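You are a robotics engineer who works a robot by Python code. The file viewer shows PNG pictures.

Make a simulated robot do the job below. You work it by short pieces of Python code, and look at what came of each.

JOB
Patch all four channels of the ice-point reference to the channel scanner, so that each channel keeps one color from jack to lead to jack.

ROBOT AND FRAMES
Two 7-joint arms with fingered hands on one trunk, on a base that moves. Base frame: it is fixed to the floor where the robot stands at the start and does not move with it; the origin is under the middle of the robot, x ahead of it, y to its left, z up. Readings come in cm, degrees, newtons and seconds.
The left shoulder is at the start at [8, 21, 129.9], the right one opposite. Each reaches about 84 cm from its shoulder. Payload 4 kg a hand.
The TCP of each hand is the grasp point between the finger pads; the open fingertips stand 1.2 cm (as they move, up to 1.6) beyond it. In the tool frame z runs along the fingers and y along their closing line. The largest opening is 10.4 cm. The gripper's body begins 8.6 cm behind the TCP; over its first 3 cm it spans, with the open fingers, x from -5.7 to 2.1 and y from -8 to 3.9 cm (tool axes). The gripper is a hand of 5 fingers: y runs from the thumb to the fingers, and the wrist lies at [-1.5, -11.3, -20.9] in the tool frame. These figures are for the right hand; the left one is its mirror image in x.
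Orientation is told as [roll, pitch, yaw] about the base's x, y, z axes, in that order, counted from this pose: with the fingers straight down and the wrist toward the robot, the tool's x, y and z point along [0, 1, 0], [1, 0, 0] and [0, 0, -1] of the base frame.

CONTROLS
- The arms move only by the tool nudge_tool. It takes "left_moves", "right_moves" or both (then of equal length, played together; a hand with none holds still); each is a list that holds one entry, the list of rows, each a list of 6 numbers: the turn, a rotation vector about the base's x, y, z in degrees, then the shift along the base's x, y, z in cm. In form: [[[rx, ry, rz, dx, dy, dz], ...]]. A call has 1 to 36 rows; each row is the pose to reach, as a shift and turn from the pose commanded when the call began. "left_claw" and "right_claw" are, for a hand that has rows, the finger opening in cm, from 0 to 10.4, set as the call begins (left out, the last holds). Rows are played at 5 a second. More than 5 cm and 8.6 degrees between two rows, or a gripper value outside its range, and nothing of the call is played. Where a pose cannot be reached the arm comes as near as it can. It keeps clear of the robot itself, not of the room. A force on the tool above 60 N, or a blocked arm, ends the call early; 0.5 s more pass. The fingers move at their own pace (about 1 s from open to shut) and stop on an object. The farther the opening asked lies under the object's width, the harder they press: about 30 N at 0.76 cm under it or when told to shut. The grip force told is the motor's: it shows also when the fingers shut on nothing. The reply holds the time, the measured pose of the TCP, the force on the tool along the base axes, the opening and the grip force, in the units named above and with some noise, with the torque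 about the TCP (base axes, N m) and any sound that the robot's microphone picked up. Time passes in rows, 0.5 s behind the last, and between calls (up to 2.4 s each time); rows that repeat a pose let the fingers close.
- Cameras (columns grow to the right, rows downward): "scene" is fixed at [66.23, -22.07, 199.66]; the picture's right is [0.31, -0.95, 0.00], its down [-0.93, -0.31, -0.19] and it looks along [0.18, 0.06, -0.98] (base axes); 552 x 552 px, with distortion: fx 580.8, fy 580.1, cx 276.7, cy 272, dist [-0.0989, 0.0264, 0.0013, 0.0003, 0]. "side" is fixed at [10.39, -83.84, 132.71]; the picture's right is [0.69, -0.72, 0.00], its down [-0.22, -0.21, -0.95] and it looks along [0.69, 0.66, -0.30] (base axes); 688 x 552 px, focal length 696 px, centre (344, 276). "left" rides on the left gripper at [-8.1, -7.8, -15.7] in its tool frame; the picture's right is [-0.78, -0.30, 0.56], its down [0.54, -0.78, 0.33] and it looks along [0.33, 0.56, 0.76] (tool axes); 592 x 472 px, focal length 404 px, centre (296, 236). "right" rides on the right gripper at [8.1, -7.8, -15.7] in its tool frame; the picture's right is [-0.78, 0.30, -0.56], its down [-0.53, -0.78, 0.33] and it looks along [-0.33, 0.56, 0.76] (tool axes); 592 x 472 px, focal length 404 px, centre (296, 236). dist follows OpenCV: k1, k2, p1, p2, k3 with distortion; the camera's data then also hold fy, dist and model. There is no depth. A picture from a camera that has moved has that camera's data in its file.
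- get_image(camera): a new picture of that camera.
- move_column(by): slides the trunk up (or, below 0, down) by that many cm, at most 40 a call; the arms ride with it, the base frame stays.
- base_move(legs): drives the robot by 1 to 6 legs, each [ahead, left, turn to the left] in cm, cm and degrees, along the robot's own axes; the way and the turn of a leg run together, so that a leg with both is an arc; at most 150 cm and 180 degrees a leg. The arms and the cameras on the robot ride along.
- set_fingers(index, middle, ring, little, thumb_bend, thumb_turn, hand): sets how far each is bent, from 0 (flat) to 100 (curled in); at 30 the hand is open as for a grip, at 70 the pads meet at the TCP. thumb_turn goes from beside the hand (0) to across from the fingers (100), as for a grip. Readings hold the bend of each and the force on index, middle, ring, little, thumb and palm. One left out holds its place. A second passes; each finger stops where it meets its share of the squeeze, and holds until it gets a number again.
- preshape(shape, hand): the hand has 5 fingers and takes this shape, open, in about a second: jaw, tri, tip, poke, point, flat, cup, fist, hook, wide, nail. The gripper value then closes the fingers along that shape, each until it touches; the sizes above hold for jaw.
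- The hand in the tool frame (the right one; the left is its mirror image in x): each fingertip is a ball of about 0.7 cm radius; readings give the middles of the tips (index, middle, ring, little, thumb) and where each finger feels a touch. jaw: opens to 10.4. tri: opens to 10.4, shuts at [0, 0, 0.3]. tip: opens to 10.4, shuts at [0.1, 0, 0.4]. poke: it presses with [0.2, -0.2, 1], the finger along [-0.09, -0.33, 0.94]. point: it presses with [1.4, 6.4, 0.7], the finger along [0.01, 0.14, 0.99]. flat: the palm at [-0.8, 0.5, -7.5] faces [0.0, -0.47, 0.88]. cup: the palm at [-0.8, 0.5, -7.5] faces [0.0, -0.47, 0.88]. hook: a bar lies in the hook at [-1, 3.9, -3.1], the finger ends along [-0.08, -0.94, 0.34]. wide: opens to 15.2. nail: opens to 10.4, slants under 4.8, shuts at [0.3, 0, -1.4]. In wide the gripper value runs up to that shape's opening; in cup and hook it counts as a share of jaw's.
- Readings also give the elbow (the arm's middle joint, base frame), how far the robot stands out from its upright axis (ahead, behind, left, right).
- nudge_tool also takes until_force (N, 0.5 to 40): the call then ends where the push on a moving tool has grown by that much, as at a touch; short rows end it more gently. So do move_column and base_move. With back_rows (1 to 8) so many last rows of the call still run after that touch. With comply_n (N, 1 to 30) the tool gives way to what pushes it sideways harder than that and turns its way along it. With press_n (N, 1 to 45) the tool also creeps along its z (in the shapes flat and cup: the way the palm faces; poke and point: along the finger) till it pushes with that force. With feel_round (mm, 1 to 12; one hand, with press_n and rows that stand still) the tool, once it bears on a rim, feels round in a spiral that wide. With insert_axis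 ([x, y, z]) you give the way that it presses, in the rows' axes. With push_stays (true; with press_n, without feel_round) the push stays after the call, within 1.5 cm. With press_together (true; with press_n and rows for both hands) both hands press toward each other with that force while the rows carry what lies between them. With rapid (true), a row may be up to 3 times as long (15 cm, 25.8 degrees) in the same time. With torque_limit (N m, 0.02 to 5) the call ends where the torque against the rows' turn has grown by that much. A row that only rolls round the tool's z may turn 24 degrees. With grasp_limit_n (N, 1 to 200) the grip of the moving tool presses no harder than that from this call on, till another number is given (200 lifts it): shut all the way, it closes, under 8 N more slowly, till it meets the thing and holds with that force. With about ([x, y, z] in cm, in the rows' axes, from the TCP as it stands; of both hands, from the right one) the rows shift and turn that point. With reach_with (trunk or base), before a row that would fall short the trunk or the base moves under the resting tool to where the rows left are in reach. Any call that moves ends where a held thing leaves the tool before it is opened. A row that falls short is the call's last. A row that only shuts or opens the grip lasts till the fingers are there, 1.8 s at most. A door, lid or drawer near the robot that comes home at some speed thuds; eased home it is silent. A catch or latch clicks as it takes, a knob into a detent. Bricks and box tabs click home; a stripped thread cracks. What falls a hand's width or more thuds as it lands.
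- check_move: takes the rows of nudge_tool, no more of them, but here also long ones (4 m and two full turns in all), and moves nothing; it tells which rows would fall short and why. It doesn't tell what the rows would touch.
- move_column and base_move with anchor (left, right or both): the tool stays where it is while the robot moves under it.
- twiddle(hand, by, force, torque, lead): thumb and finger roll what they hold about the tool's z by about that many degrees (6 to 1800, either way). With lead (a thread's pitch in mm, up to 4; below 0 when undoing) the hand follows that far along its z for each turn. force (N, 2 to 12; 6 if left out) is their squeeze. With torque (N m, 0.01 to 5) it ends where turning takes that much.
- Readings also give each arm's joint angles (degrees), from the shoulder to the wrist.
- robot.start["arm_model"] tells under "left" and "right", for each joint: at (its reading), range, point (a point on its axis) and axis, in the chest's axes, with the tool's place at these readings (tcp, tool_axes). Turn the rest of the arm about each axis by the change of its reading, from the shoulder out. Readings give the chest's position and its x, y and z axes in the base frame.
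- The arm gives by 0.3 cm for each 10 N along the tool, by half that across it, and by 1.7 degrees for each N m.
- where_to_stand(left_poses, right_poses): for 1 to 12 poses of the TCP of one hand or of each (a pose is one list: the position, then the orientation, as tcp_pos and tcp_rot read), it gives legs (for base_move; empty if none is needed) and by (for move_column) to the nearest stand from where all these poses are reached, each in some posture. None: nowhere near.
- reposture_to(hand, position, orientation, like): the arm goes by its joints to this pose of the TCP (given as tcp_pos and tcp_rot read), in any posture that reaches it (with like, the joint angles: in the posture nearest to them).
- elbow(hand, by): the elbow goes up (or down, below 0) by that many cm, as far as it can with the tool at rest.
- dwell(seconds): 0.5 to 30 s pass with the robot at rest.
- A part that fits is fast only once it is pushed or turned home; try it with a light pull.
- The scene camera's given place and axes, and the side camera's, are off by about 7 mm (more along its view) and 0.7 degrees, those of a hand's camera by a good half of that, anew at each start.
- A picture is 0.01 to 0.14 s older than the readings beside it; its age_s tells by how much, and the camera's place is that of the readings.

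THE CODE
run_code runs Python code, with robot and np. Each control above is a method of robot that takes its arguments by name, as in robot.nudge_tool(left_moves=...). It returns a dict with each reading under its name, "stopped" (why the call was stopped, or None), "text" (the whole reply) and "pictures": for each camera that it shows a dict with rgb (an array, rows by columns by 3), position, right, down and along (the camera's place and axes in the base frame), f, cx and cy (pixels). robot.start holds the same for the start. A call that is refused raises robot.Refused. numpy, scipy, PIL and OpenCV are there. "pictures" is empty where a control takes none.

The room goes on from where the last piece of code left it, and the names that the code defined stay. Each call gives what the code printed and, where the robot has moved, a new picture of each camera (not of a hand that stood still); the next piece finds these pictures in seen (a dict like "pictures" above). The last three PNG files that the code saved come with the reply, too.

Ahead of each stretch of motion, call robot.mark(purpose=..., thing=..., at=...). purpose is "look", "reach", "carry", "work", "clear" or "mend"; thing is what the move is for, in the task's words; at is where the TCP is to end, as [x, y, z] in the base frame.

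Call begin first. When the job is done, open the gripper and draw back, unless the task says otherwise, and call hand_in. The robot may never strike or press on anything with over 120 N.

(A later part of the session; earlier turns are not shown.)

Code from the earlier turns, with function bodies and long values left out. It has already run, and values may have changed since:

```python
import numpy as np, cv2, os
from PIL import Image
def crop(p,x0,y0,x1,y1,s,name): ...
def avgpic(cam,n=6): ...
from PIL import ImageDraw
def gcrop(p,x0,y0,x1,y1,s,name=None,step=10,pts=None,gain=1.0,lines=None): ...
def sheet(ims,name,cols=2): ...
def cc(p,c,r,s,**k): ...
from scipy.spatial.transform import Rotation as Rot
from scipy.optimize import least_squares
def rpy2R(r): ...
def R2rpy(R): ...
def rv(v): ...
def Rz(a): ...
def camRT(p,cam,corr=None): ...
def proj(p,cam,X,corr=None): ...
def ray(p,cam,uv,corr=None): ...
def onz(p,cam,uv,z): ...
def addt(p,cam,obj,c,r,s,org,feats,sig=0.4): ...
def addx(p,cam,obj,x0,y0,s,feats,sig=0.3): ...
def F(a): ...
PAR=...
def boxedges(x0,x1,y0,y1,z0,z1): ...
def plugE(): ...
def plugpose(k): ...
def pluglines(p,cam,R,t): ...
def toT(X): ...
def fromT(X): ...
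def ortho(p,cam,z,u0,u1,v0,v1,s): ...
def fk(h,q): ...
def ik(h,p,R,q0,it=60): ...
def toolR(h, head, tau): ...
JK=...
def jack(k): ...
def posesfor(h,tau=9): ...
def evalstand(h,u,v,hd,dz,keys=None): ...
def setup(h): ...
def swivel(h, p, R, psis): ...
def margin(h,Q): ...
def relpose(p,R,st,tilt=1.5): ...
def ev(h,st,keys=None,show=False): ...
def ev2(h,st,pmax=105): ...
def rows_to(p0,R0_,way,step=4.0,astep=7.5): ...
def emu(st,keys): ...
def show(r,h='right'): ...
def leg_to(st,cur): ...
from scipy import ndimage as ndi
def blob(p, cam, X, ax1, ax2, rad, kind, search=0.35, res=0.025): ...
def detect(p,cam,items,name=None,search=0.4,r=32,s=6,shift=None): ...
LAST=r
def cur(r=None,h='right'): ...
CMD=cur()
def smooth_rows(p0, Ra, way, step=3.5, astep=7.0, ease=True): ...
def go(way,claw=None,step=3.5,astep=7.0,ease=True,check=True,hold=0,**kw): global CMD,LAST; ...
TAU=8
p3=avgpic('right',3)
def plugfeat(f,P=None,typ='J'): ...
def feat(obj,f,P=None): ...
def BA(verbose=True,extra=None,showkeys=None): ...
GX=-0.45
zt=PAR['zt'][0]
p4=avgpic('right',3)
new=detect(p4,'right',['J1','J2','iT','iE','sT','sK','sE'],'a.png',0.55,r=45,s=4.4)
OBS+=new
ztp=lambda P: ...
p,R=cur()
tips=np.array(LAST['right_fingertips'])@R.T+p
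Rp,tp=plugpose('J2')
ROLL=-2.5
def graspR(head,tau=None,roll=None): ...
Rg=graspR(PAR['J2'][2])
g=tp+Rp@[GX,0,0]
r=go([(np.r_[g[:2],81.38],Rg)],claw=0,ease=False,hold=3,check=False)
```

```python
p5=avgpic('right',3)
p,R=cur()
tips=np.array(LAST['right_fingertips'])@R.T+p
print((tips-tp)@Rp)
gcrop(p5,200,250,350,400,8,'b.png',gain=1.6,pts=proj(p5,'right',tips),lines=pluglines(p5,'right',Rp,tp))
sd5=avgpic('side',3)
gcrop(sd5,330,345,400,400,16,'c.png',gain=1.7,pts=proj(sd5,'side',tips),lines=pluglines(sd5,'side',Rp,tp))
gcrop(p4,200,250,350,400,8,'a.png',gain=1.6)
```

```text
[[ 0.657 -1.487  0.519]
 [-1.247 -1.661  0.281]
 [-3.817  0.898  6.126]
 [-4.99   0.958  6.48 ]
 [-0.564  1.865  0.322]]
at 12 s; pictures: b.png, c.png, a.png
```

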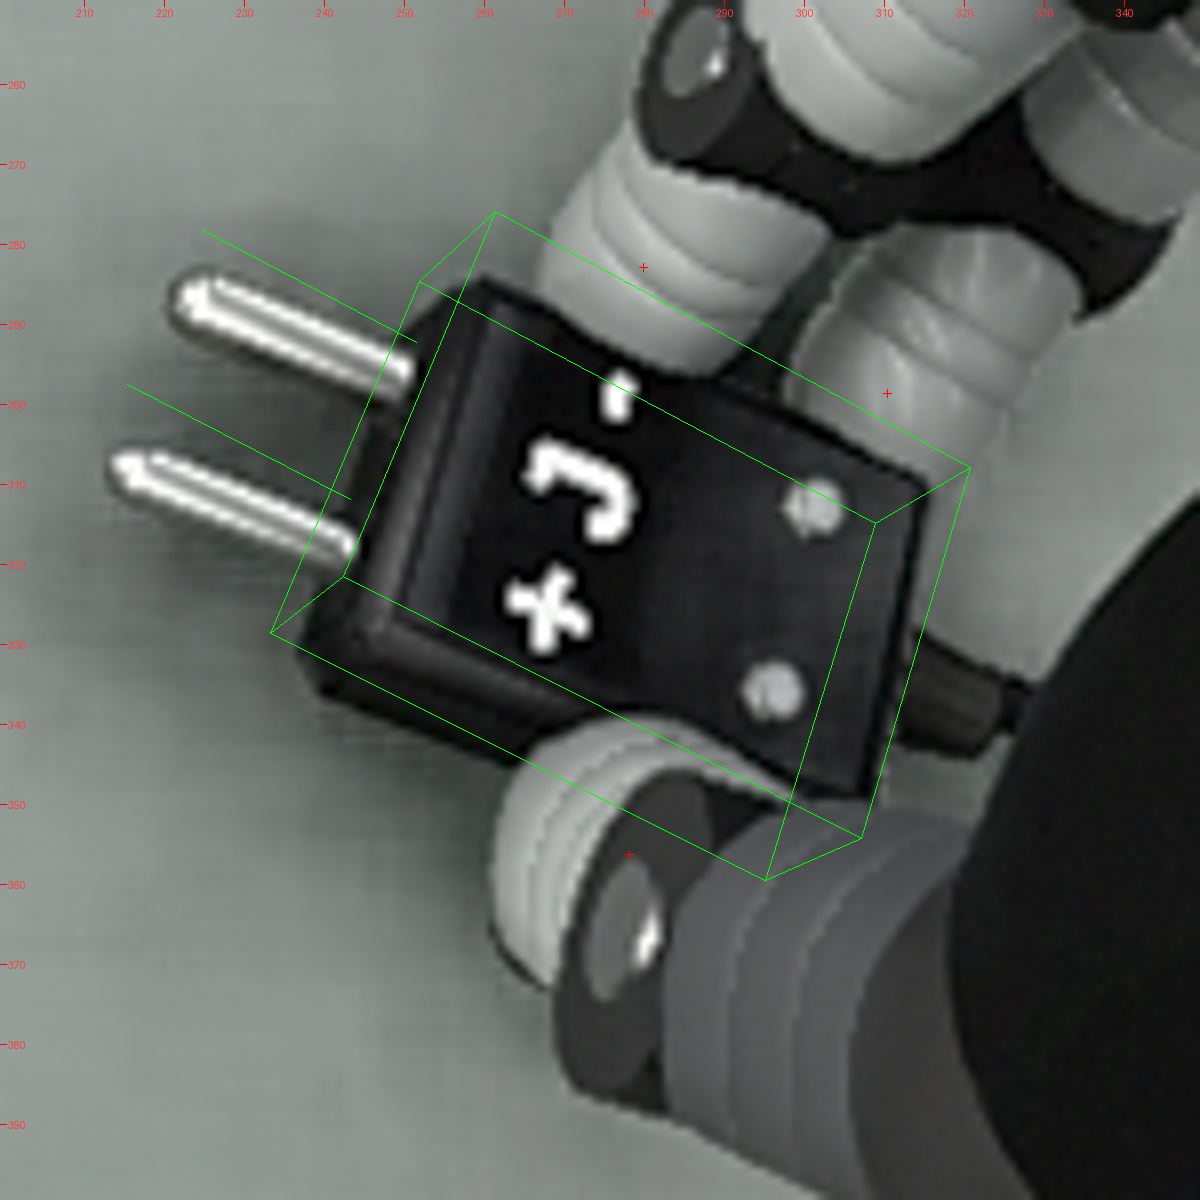

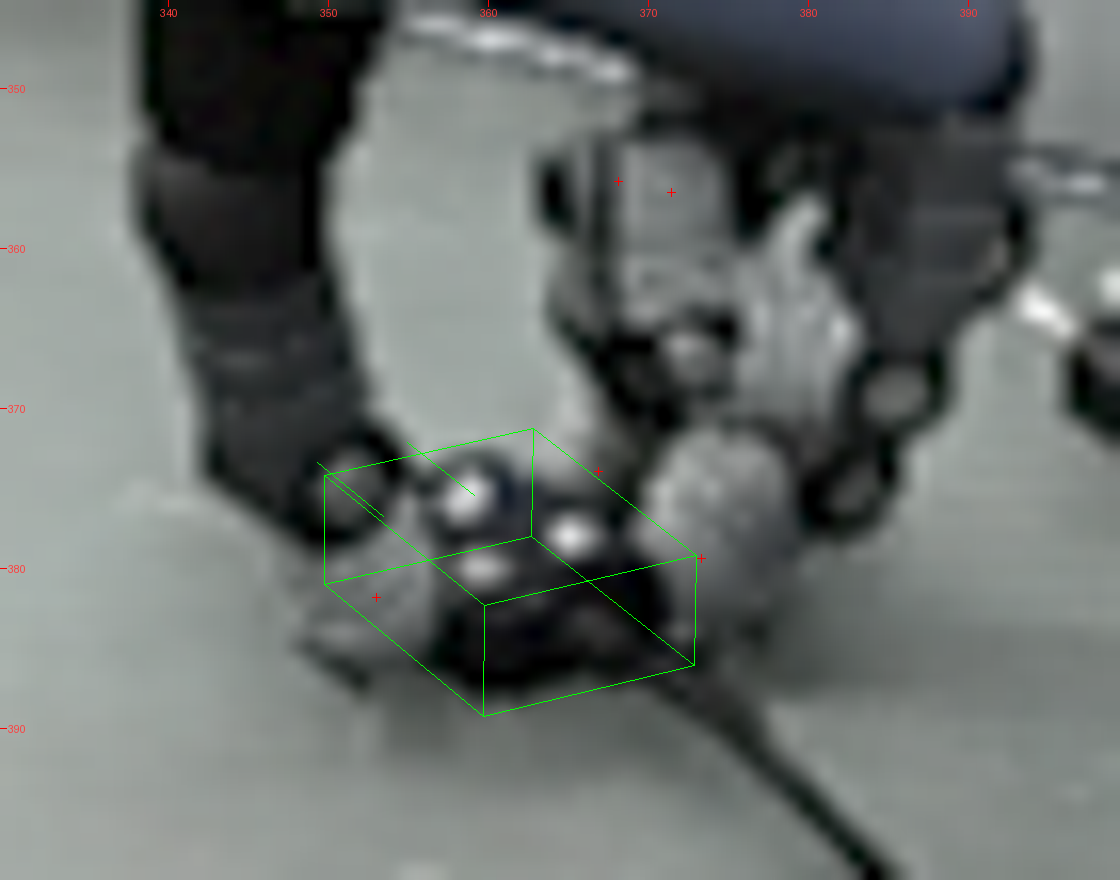

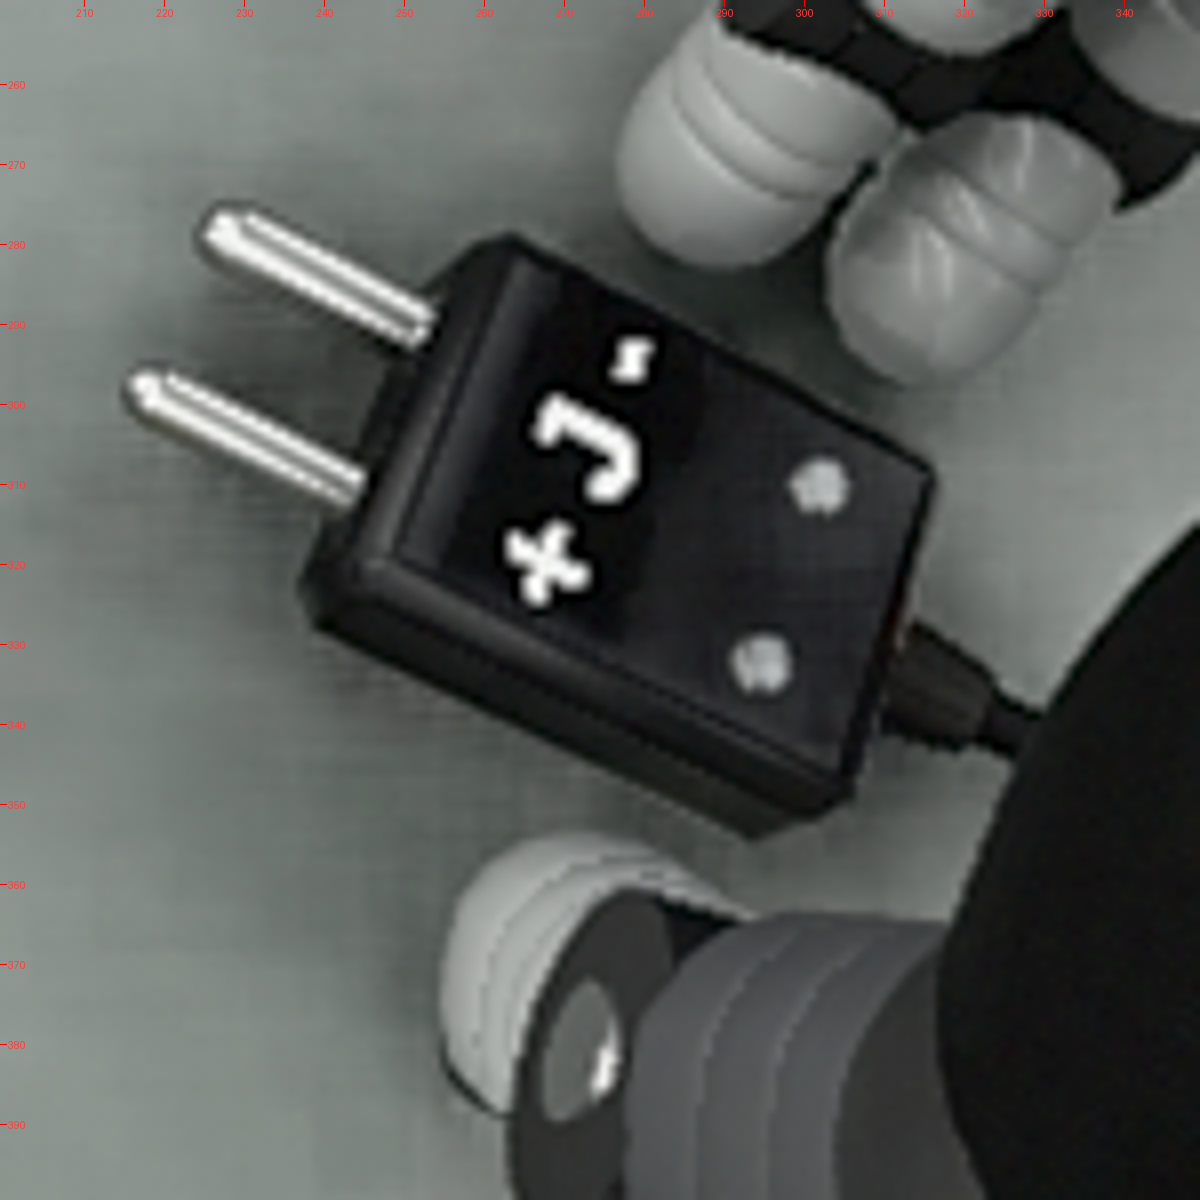

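```python
from scipy.spatial import ConvexHull
GM=dict(x0=-1.8,x1=1.7,hw=1.27,ht=0.635,rr=0.2,py=0.555,rp=0.2,rm=0.24,xt=3.2,sx=-0.9,sy=0.6,sz=0.65)
def contour(p,cam,R,t,G,n=10):
    # silhouette points (in plug frame) + ids, for body (rounded box) and pins (capsules)
    Rc,tc=camRT(p,cam);c=R.T@(tc-t);out=[]
    r=G['rr'];lo=np.array([G['x0']+r,-G['hw']+r,-G['ht']+r]);hi=np.array([G['x1']-r,G['hw']-r,G['ht']-r])
    def cyl(a,b,rad,side):
        ax=(b-a)/np.linalg.norm(b-a);v=c-a;v=v-ax*(v@ax);d=np.linalg.norm(v);v/=d
        return v*rad/d+side*np.cross(ax,v)*np.sqrt(1-(rad/d)**2)
    for k in range(3):
        i,j=[a for a in range(3) if a!=k]
        for si in(0,1):
            for sj in(0,1):
                a=lo.copy();b=lo.copy();b[k]=hi[k]
                a[i]=b[i]=(lo,hi)[si][i];a[j]=b[j]=(lo,hi)[sj][j]
                for side in(1,-1):
                    nn=cyl(a,b,r,side)
                    if nn[i]*(2*si-1)>=0 and nn[j]*(2*sj-1)>=0:
                        m=int(np.linalg.norm(b-a)/0.12)
                        for s_ in np.linspace(0.03,0.97,m): out.append((a+(b-a)*s_+r*nn,nn,('b',k,si,sj)))
    for sg,rad in((1,G['rp']),(-1,G['rm'])):
        a=np.array([G['x1']+0.1,sg*G['py'],0]);b=np.array([G['xt']-rad,sg*G['py'],0])
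        for side in(1,-1):
            nn=cyl(a,b,rad,side)
            for s_ in np.linspace(0.15,0.92,n): out.append((a+(b-a)*s_+rad*nn,nn,('p',sg,side)))
        v=(c-b)/np.linalg.norm(c-b);e1=np.array([1.,0,0])-v*v[0];e1/=np.linalg.norm(e1);e2=np.cross(v,e1)
        for an in np.radians([-40,-20,0,20,40]):
            nn=e1*np.cos(an)+e2*np.sin(an);out.append((b+rad*nn,nn,('t',sg)))
    return out
def edges(p,cam,R,t,G,held,w=2.5):
    C=contour(p,cam,R,t,G);img=ndi.gaussian_filter(p['rgb'].astype(np.float32),(0.5,0.5,0));out=[]
    keep=[]
    for idx,(X,nn,tag) in enumerate(C):
        if tag[0]=='b':
            if tag[1]==1 and abs(X[1])<0.95 and (X[0]>0 or abs(X[1])<0.6): continue
            if held and tag[1]==0 and ((X[1]>0 and X[0]<0.8) or (X[1]<0 and X[0]<1.25)): continue
            if held and X[0]<0 and X[1]>0: continue
        u=proj(p,cam,R@X+t)[0];n2=proj(p,cam,R@(X+0.01*nn)+t)[0]-u
        # true image normal: perpendicular to the contour tangent
        Rc,tc=camRT(p,cam);vv=R@X+t-tc;tg=np.cross(R@nn,vv);tg/=np.linalg.norm(tg);t2=proj(p,cam,R@X+t+0.01*tg)[0]-u
        m=np.array([t2[1],-t2[0]]);m/=np.linalg.norm(m);m*=np.sign(m@n2)
        ss=np.arange(-w-0.5,w+0.51,0.125);q=u+ss[:,None]*m
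        prof=np.stack([ndi.map_coordinates(img[...,ch],[q[:,1],q[:,0]],order=3,prefilter=False,mode='nearest') for ch in range(3)],1)
        d=np.gradient(prof,axis=0)*8
        if tag[0]=='b': g=np.linalg.norm(d,axis=1)
        else: g=d.mean(1)*1.7   # dark rim -> lighter background
        g=g[4:-4];s2=ss[4:-4];k=(g*np.exp(-0.5*(s2/(w*0.9))**2)).argmax()
        while 0<k<len(g)-1 and max(g[k-1],g[k+1])>g[k]: k+=1 if g[k+1]>g[k-1] else -1
        if 0<k<len(g)-1 and g[k]>6: out.append((idx,u+s2[k]*m,m,g[k],tag))
    return out,C
MARK={}
def marks(p,cam,R,t,typ,G,search=0.25):
    o=[]
    M=MARK.get(typ,{'p':(0.6,0.68),'m':(0.55,-0.8)})
    for f,X,rad in(('s+',(G['sx'],G['sy'],G['sz']),0.2),('s-',(G['sx'],-G['sy'],G['sz']),0.2),('p',(*M['p'],G['ht']),0.2),('m',(*M['m'],G['ht']),0.14)):
        X=np.array(X,float);d=blob(p,cam,R@X+t,R[:,0],R[:,1],rad,'dark' if(typ=='K' and f in'pm') else 'bright',search)
        if d: o.append((f,X,d[0],R.T@d[2]))
    return o
def fitplug(p,cam,R,t,typ,held,dof=range(6),prior=None,G=None,usem=True,its=(3.5,2.5,1.5,1.5),name=None,verbose=True):
    G=G or GM;dof=list(dof)
    for w in its:
        E,C=edges(p,cam,R,t,G,held,w);Mk=[m for m in marks(p,cam,R,t,typ,G,0.2+0.04*w) if usem or m[0][0]=='s']
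        X=np.array([C[e[0]][0] for e in E]);U=np.array([e[1] for e in E]);N=np.array([e[2] for e in E])
        sg=np.array([0.6 if e[4][0]=='b' else 0.8 for e in E])
        def pose(x):
            y=np.zeros(6);y[dof]=x;return R@rv(y[:3]),t+R@y[3:]
        def res(x):
            R1,t1=pose(x)
            r=[((proj(p,cam,X@R1.T+t1)-U)*N).sum(1)/sg]
            for m in Mk: r.append((proj(p,cam,R1@m[1]+t1)[0]-m[2])/0.15)
            if prior: r.append(prior(R1,t1))
            return np.concatenate(r)
        s=least_squares(res,np.zeros(len(dof)),loss='cauchy',f_scale=1.5);R,t=pose(s.x)
    sdv=np.sqrt(np.diag(np.linalg.inv(s.jac.T@s.jac)))
    if verbose: print('  fit n',len(E),len(Mk),'rms',np.sqrt(np.mean(s.fun**2)).round(2),'sd',sdv,'marks',s.fun[len(E):len(E)+2*len(Mk)].round(1))
    if name:
        C=contour(p,cam,R,t,G);u=proj(p,cam,np.array([c[0] for c in C])@R.T+t);c0=proj(p,cam,t+R@[0.6,0,0])[0]
        rr=int(np.abs(u-c0).max()+8);sc_=900/(2*rr);im=cc(p,c0,rr,sc_,gain=1.6,pts=[m[2] for m in Mk]);d=ImageDraw.Draw(im)
        x0=int(round(c0[0]))-rr;y0=int(round(c0[1]))-rr
        for q in u: a,b=(q[0]+.5-x0)*sc_,(q[1]+.5-y0)*sc_;d.ellipse([a-1.5,b-1.5,a+1.5,b+1.5],fill=(0,255,0))
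        for q in U: a,b=(q[0]+.5-x0)*sc_,(q[1]+.5-y0)*sc_;d.ellipse([a-1.5,b-1.5,a+1.5,b+1.5],fill=(255,0,255))
        im.save(name)
    return R,t
Rp,tp=plugpose('J2')
for pp,nm in((p3,'a.png'),(p4,'b.png')):
    R1,t1=fitplug(pp,'right',Rp,tp,'J',False,dof=[2,3,4],usem=False,name=nm)
    print(Rp.T@(t1-tp),Rot.from_matrix(Rp.T@R1).as_rotvec(degrees=True),[(m[0],m[1]+m[3]) for m in marks(pp,'right',R1,t1,'J',GM)])
    E,C=edges(pp,'right',R1,t1,GM,False,2.0);d={}
    for e in E: d.setdefault(e[4],[]).append((e[1]-proj(pp,'right',R1@C[e[0]][0]+t1)[0])@e[2])
    print({k:(round(float(np.median(v)),2),len(v)) for k,v in d.items()})
```

```text
fit n 95 2 rms 0.92 sd [0.219 0.006 0.005] marks [-0.1 -0.3 -0.  -0.6]
[-0.017 -0.089  0.   ] [0.    0.    0.137] [('s+', array([-0.902,  0.602,  0.65 ])), ('s-', array([-0.903, -0.595,  0.65 ])), ('p', array([0.585, 0.661, 0.635])), ('m', array([ 0.522, -0.753,  0.635]))]
{('b', 0, 0, 1): (-0.38, 25), ('b', 0, 1, 0): (-0.5, 25), ('b', 1, 0, 1): (-0.25, 8), ('b', 1, 1, 0): (-0.56, 2), ('b', 2, 0, 1): (-1.12, 7), ('b', 2, 1, 0): (-0.87, 7), ('p', 1, -1): (0.5, 10), ('t', 1): (0.38, 2), ('p', -1, 1): (1.06, 4), ('p', -1, -1): (0.13, 2), ('t', -1): (0.69, 4)}
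  fit n 90 2 rms 1.43 sd [0.198 0.006 0.005] marks [-0.6 -0.8  0.   0. ]
[0.029 0.098 0.   ] [ 0.     0.    -0.073] [('s+', array([-0.906,  0.603,  0.65 ])), ('s-', array([-0.9 , -0.6 ,  0.65])), ('p', array([0.58 , 0.643, 0.635])), ('m', array([ 0.519, -0.767,  0.635]))]
{('b', 0, 0, 1): (-1.0, 25), ('b', 0, 1, 0): (-0.87, 25), ('b', 1, 0, 1): (-1.06, 8), ('b', 1, 1, 0): (-0.06, 2), ('b', 2, 0, 1): (-1.62, 7), ('b', 2, 1, 0): (-1.0, 7), ('p', 1, 1): (1.62, 1), ('p', 1, -1): (0.25, 8), ('t', 1): (0.12, 3), ('p', -1, 1): (0.88, 3), ('p', -1, -1): (-0.25, 4), ('t', -1): (0.38, 5)}
at 12 s; pictures: a.png, b.png
```

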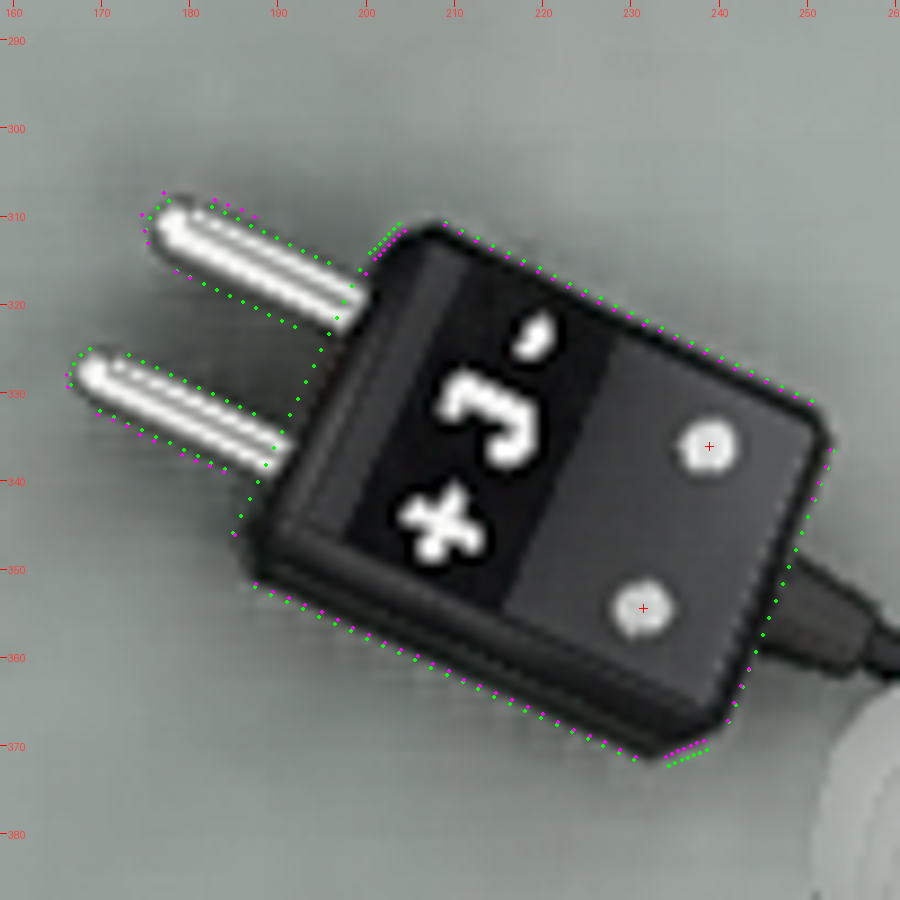

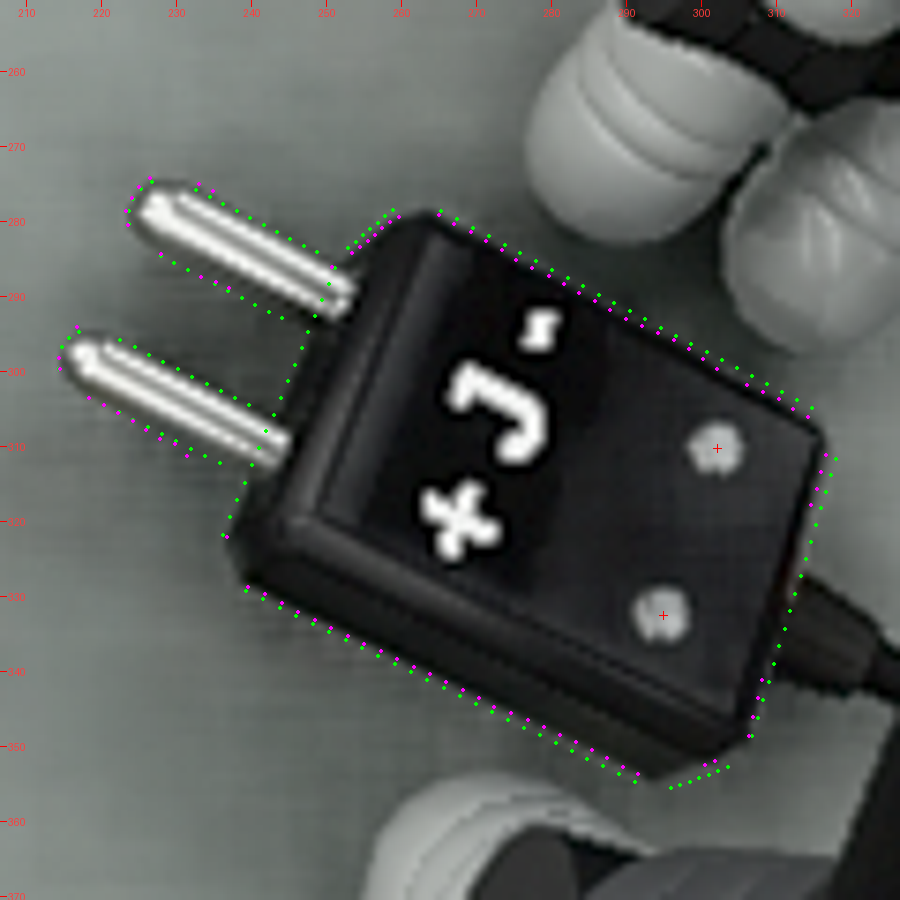

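```python
def calibG(items,keys):
    for it in range(3):
        data=[]
        for (pp,R1,t1,typ) in items:
            R1,t1=fitplug(pp,'right',R1,t1,typ,False,dof=[2,3,4],usem=False,verbose=False,its=(2.5,2.0))
            E,C=edges(pp,'right',R1,t1,GM,False,2.0);tags=[c[2] for c in C]
            data.append((pp,R1,t1,E,marks(pp,'right',R1,t1,typ,GM)[:2],[c for c in C]))
        x0=np.array([GM[k] for k in keys])
        def res(x):
            G=dict(GM);G.update(zip(keys,x[:len(keys)]));r=[(x[:len(keys)]-np.array([G0[k] for k in keys]))/0.03]
            for i,(pp,R1,t1,E,Mk,C0) in enumerate(data):
                y=x[len(keys)+3*i:][:3];R2=R1@Rz(y[0]);t2=t1+R1@[y[1],y[2],0]
                X=[]
                for e in E:
                    P,nn,tag=C0[e[0]];P=P.copy()
                    if tag[0]=='b':
                        P=P-GM['rr']*nn
                        for a,(lo,hi) in enumerate((('x0','x1'),('hw','hw'),('ht','ht'))):
                            if a==tag[1]: continue
                            if P[a]>0: P[a]=G[hi]-G['rr']
                            else: P[a]=(G[lo] if a==0 else -G[lo])+G['rr']
                        P=P+G['rr']*nn
                    else:
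                        k='rp' if tag[1]==1 else 'rm';P=P+(G[k]-GM[k])*nn
                        if tag[0]=='t': P[0]+=G['xt']-GM['xt']-(G[k]-GM[k])
                    X.append(P)
                X=np.array(X)
                r.append(((proj(pp,'right',X@R2.T+t2)-np.array([e[1] for e in E]))*np.array([e[2] for e in E])).sum(1)/0.5)
                for m in Mk: r.append((proj(pp,'right',R2@[G['sx'],np.sign(m[1][1])*G['sy'],G['sz']]+t2)[0]-m[2])/0.15)
            return np.concatenate(r)
        s=least_squares(res,np.r_[x0,np.zeros(3*len(data))],loss='soft_l1');GM.update(zip(keys,map(float,s.x[:len(keys)])))
    print({k:round(v,3) for k,v in GM.items()},np.sqrt(np.mean(s.fun**2)))
G0=dict(GM)
calibG([(p4,Rp,tp,'J'),(p3,Rp,tp,'J')],['x0','x1','hw','ht','rr','rp','rm','xt','sy','sz'])
R4,t4=fitplug(p4,'right',Rp,tp,'J',False,dof=[2,3,4],usem=False)
mk=marks(p4,'right',R4,t4,'J',GM);MARK['J']={m[0]:tuple((m[1]+m[3])[:2]) for m in mk if m[0] in 'pm'};print(MARK)
def rel(Ra,ta,Rb,tb): return np.r_[Rot.from_matrix(Ra.T@Rb).as_rotvec(degrees=True),Ra.T@(tb-ta)]
for pp,held in((p3,False),(p4,False),(p4,True)):
    R1,t1=fitplug(pp,'right',R4,t4,'J',held);print(rel(R4,t4,R1,t1))
R5,t5=fitplug(p5,'right',R4@Rz(5),t4+R4@[0,0.15,0],'J',True,dof=[2,3,4]);print(rel(R4,t4,R5,t5))
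R5,t5=fitplug(p5,'right',R5,t5,'J',True,name='a.png');print(rel(R4,t4,R5,t5))
```

```text
{'x0': -1.759, 'x1': 1.684, 'hw': 1.239, 'ht': 0.643, 'rr': 0.248, 'py': 0.555, 'rp': 0.142, 'rm': 0.163, 'xt': 3.211, 'sx': -0.9, 'sy': 0.598, 'sz': 0.624} 0.8593963337466198
  fit n 104 2 rms 0.59 sd [0.148 0.006 0.004] marks [ 0.5 -0.2 -1.7 -0. ]
{'J': {'p': (np.float64(0.6018151451367887), np.float64(0.626832398930565)), 'm': (np.float64(0.5132357912138089), np.float64(-0.7811258706264155))}}
  fit n 100 4 rms 0.57 sd [0.627 0.818 0.249 0.014 0.019 0.067] marks [ 1.2  1.3 -0.1 -0.2 -0.6 -0.3  0.4 -0.6]
[-0.985  1.258 -0.005 -0.044 -0.16   0.089]
  fit n 104 4 rms 0.58 sd [0.42  0.504 0.212 0.014 0.016 0.038] marks [ 0.1 -0.2 -2.   0.   0.   0.3  0.   0.4]
[-0.241 -0.107  0.058 -0.011 -0.016 -0.036]
  fit n 53 4 rms 0.55 sd [0.809 0.602 0.289 0.018 0.026 0.054] marks [ 0.4 -0.3 -1.4 -0.8 -0.2  0.7  0.1  0.4]
[-0.575  0.262  0.115 -0.016 -0.021 -0.038]
  fit n 58 4 rms 0.71 sd [0.146 0.005 0.004] marks [-0.1 -0.  -2.4 -0.   1.7 -1.1 -0.5  0.4]
[ 0.     0.     5.447 -0.058  0.078  0.   ]
  fit n 58 4 rms 0.55 sd [0.731 0.543 0.288 0.02  0.025 0.052] marks [-0.   0.6 -0.7 -1.3  0.2  0.3  0.  -0.2]
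[-1.511  0.533  5.518 -0.049  0.084  0.045]
at 12 s; pictures: a.png
```

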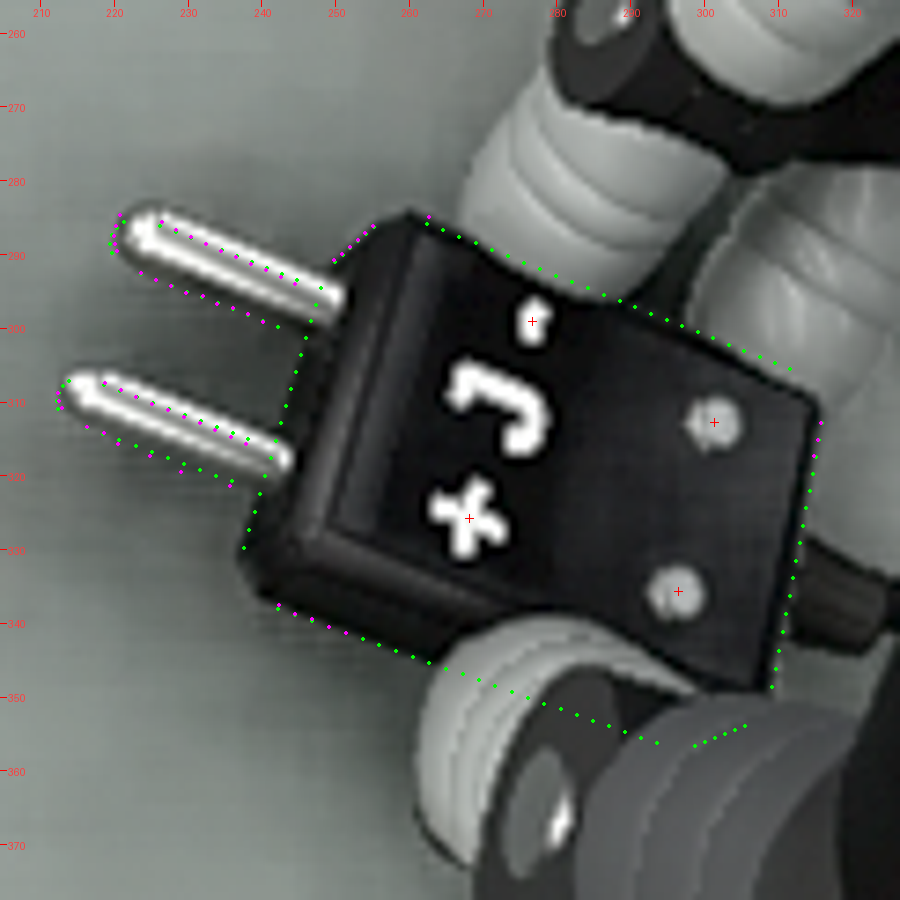

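```python
GM.update(rp=0.2,rm=0.24,xt=3.22)
_edges=edges
def edges(p,cam,R,t,G,held,w=2.5):
    E,C=_edges(p,cam,R,t,G,held,w);o=[]
    for e in E:
        if e[4][0]!='b':
            d=(e[1]-proj(p,cam,R@C[e[0]][0]+t)[0])@e[2]
            if d<-1.1 or e[3]>70: continue
        o.append(e)
    return o,C
def flatprior(R_,z,sa=1.0,sz=0.05):
    return lambda R1,t1: np.r_[np.degrees(R1[2,:2]-R_[2,:2])/sa,(t1[2]-z)/sz]
R5,t5=fitplug(p5,'right',R5,t5,'J',True,prior=flatprior(np.eye(3),t4[2]),name='a.png');print(rel(R4,t4,R5,t5))
def toolpose_of(p):
    # tool pose that belongs to a hand-camera picture (same reading)
    Rc=np.array([p['right'],p['down'],p['along']],float).T
    return np.array(p['position'])-Rc@CT[0].T@CT[1],Rc@CT[0].T
ps,Rs=cur();Rc=np.array([p5['right'],p5['down'],p5['along']],float).T
CT=(Rs.T@Rc,Rs.T@(p5['position']-ps));print(CT)
def inhand(p,R,t):
    pt,Rt=toolpose_of(p);return Rt.T@R,Rt.T@(t-pt)
IH=inhand(p5,R5,t5);print(IH)
def toolfor(Rpl,tpl,ih=None):
    ih=ih or IH;Rt=Rpl@ih[0].T;U,_,Vt=np.linalg.svd(Rt);Rt=U@Vt;return tpl-Rt@ih[1],Rt
def prejack(k,gap,dz=0):
    Rj=Rz(PAR[JK[k][0]][2]);return toolfor(Rj,jack(k)+Rj@[-3.2-gap,0,dz])
tgt=prejack('iJ',6.5)
robot.mark(purpose='carry',thing='plug of the black lead to the black jack of the ice-point reference',at=[float(x) for x in prejack('iJ',-1.5)[0]])
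p,R=CMD
r=go([(p+[0,0,3.5],R),tgt],step=3.0)
```

```text
fit n 28 4 rms 0.66 sd [0.747 0.535 0.297 0.017 0.02  0.042] marks [-0.6  0.8 -1.  -0.5  0.6 -0.7  0.6 -0.3]
[-1.154  0.187  5.273 -0.05   0.08   0.031]
(array([[-0.775, -0.536, -0.334],
       [ 0.297, -0.777,  0.556],
       [-0.557,  0.332,  0.761]]), array([  8.103,  -7.76 , -15.791]))
(array([[ 0.984, -0.104,  0.145],
       [-0.107, -0.994,  0.016],
       [ 0.142, -0.032, -0.989]]), array([ 0.363, -0.232,  0.714]))
rows 12 err [-0.091 -0.165 -0.059] [-0.076  0.108  0.155]
t 14.8 stopped None
 tcp [88.64  0.31 86.04] T [-10.308   2.385  86.04 ] rot [8.2, -1.0, -83.6] F [0.3, -0.1, 0.1] M [0.0, -0.01, -0.02]
 grip 1.46 30.5 ff [15.8, 14.3, 0.0, 0.0, 30.0, 0.1] bend [64.0, 64.0, 100.0, 100.0, 62.0, 100.0]
 tips [[0.68, 1.47, 0.4], [-1.03, 1.55, 0.38], [-2.52, -0.57, -6.54], [-3.65, -0.64, -7.15], [-0.22, -1.8, 0.35]]
 q [-7.3, 29.3, 12.9, 76.4, -46.9, -112.0, 106.8] elbow [59.0, -4.16, 96.81]
 base [30.84, -3.52, 39.5] chest [30.99, -2.8, 123.94] [0.771, 0.6369, -0.0027] left [70.62, 38.13, 93.34]
at 15 s; pictures: scene, right, side, a.png
```

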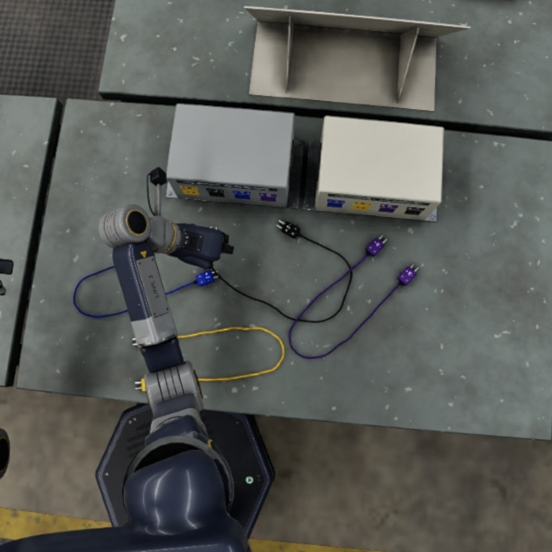

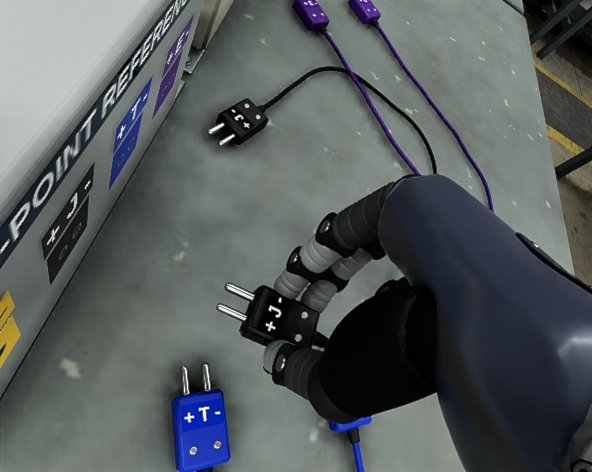

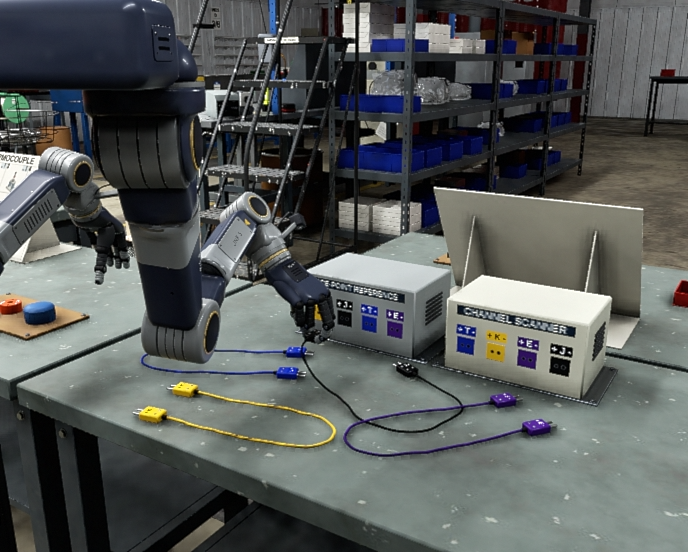

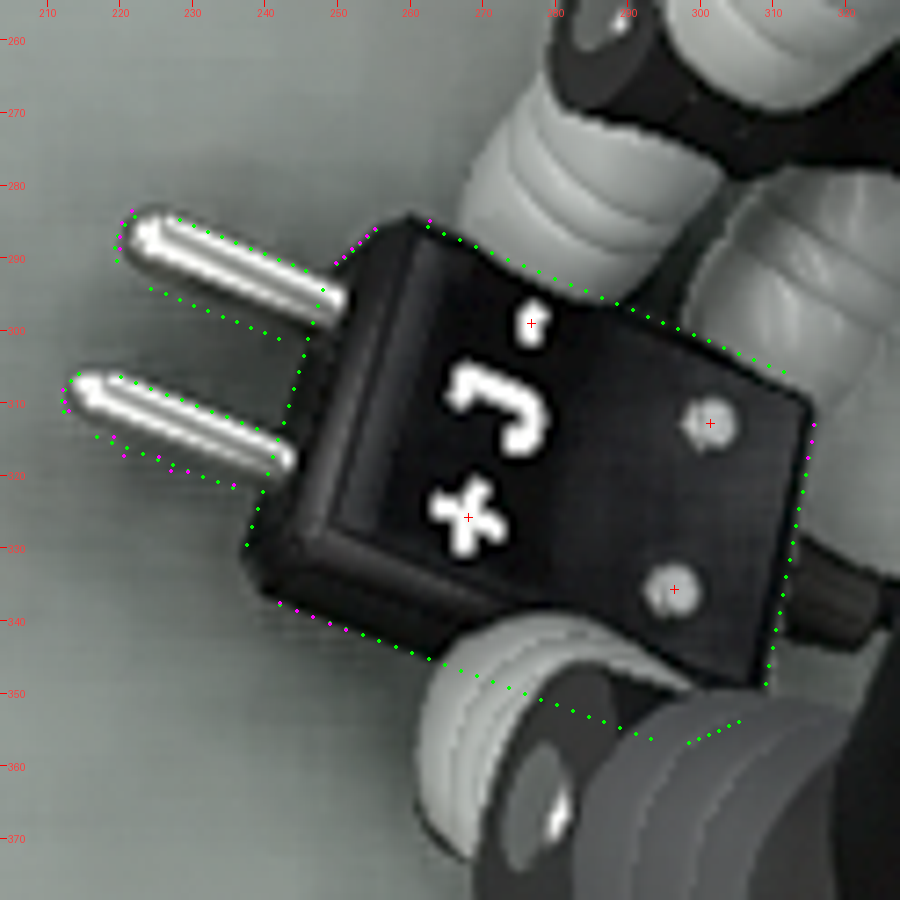

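```python
p6=avgpic('right',3)
def heldpose(p,ih=None):
    ih=ih or IH;pt,Rt=toolpose_of(p);return Rt@ih[0],pt+Rt@ih[1]
Rh,th=heldpose(p6)
R6,t6=fitplug(p6,'right',Rh,th,'J',True,name='a.png',its=(4,3,2,1.5,1.5));print(rel(Rh,th,R6,t6))
def faceortho(p,cam,b,y0,y1,z0,z1,s):
    ys=np.arange(y1,y0,-1/s)-0.5/s;zs=np.arange(z1,z0,-1/s)-0.5/s;Zg,Y=np.meshgrid(zs,ys,indexing='ij')
    X=np.c_[np.zeros(Y.size),Y.ravel(),Zg.ravel()]@Rz(PAR[b][2]).T+[PAR[b][0],PAR[b][1],PAR['zt'][0]+PAR['box'][2]]
    q=proj(p,cam,X).astype(np.float32)
    im=Image.fromarray(cv2.remap(p['rgb'],q[:,0].reshape(Y.shape),q[:,1].reshape(Y.shape),cv2.INTER_CUBIC));d=ImageDraw.Draw(im)
    for y in range(int(np.ceil(y0)),int(y1)+1): d.line([((y1-y)*s,0),((y1-y)*s,8)],fill=(255,0,0));d.text(((y1-y)*s-4,9),str(y),fill=(255,0,0))
    for z in range(int(np.ceil(z0)),int(z1)+1): d.line([(0,(z1-z)*s),(8,(z1-z)*s)],fill=(255,0,0));d.text((10,(z1-z)*s-5),str(z),fill=(255,0,0))
    return im
sheet([faceortho(p3,'right','ice',-13,7,-6,9,50),faceortho(p6,'right','ice',-13,7,-6,9,50)],'b.png',2)
```

```text
fit n 57 4 rms 0.72 sd [1.    0.602 0.321 0.018 0.025 0.051] marks [-0.1  1.  -0.6  0.6  0.4 -1.3  4.7 -1.6]
[-1.353  0.64  -3.423 -0.126 -0.014  0.019]
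at 15 s; pictures: a.png, b.png
```

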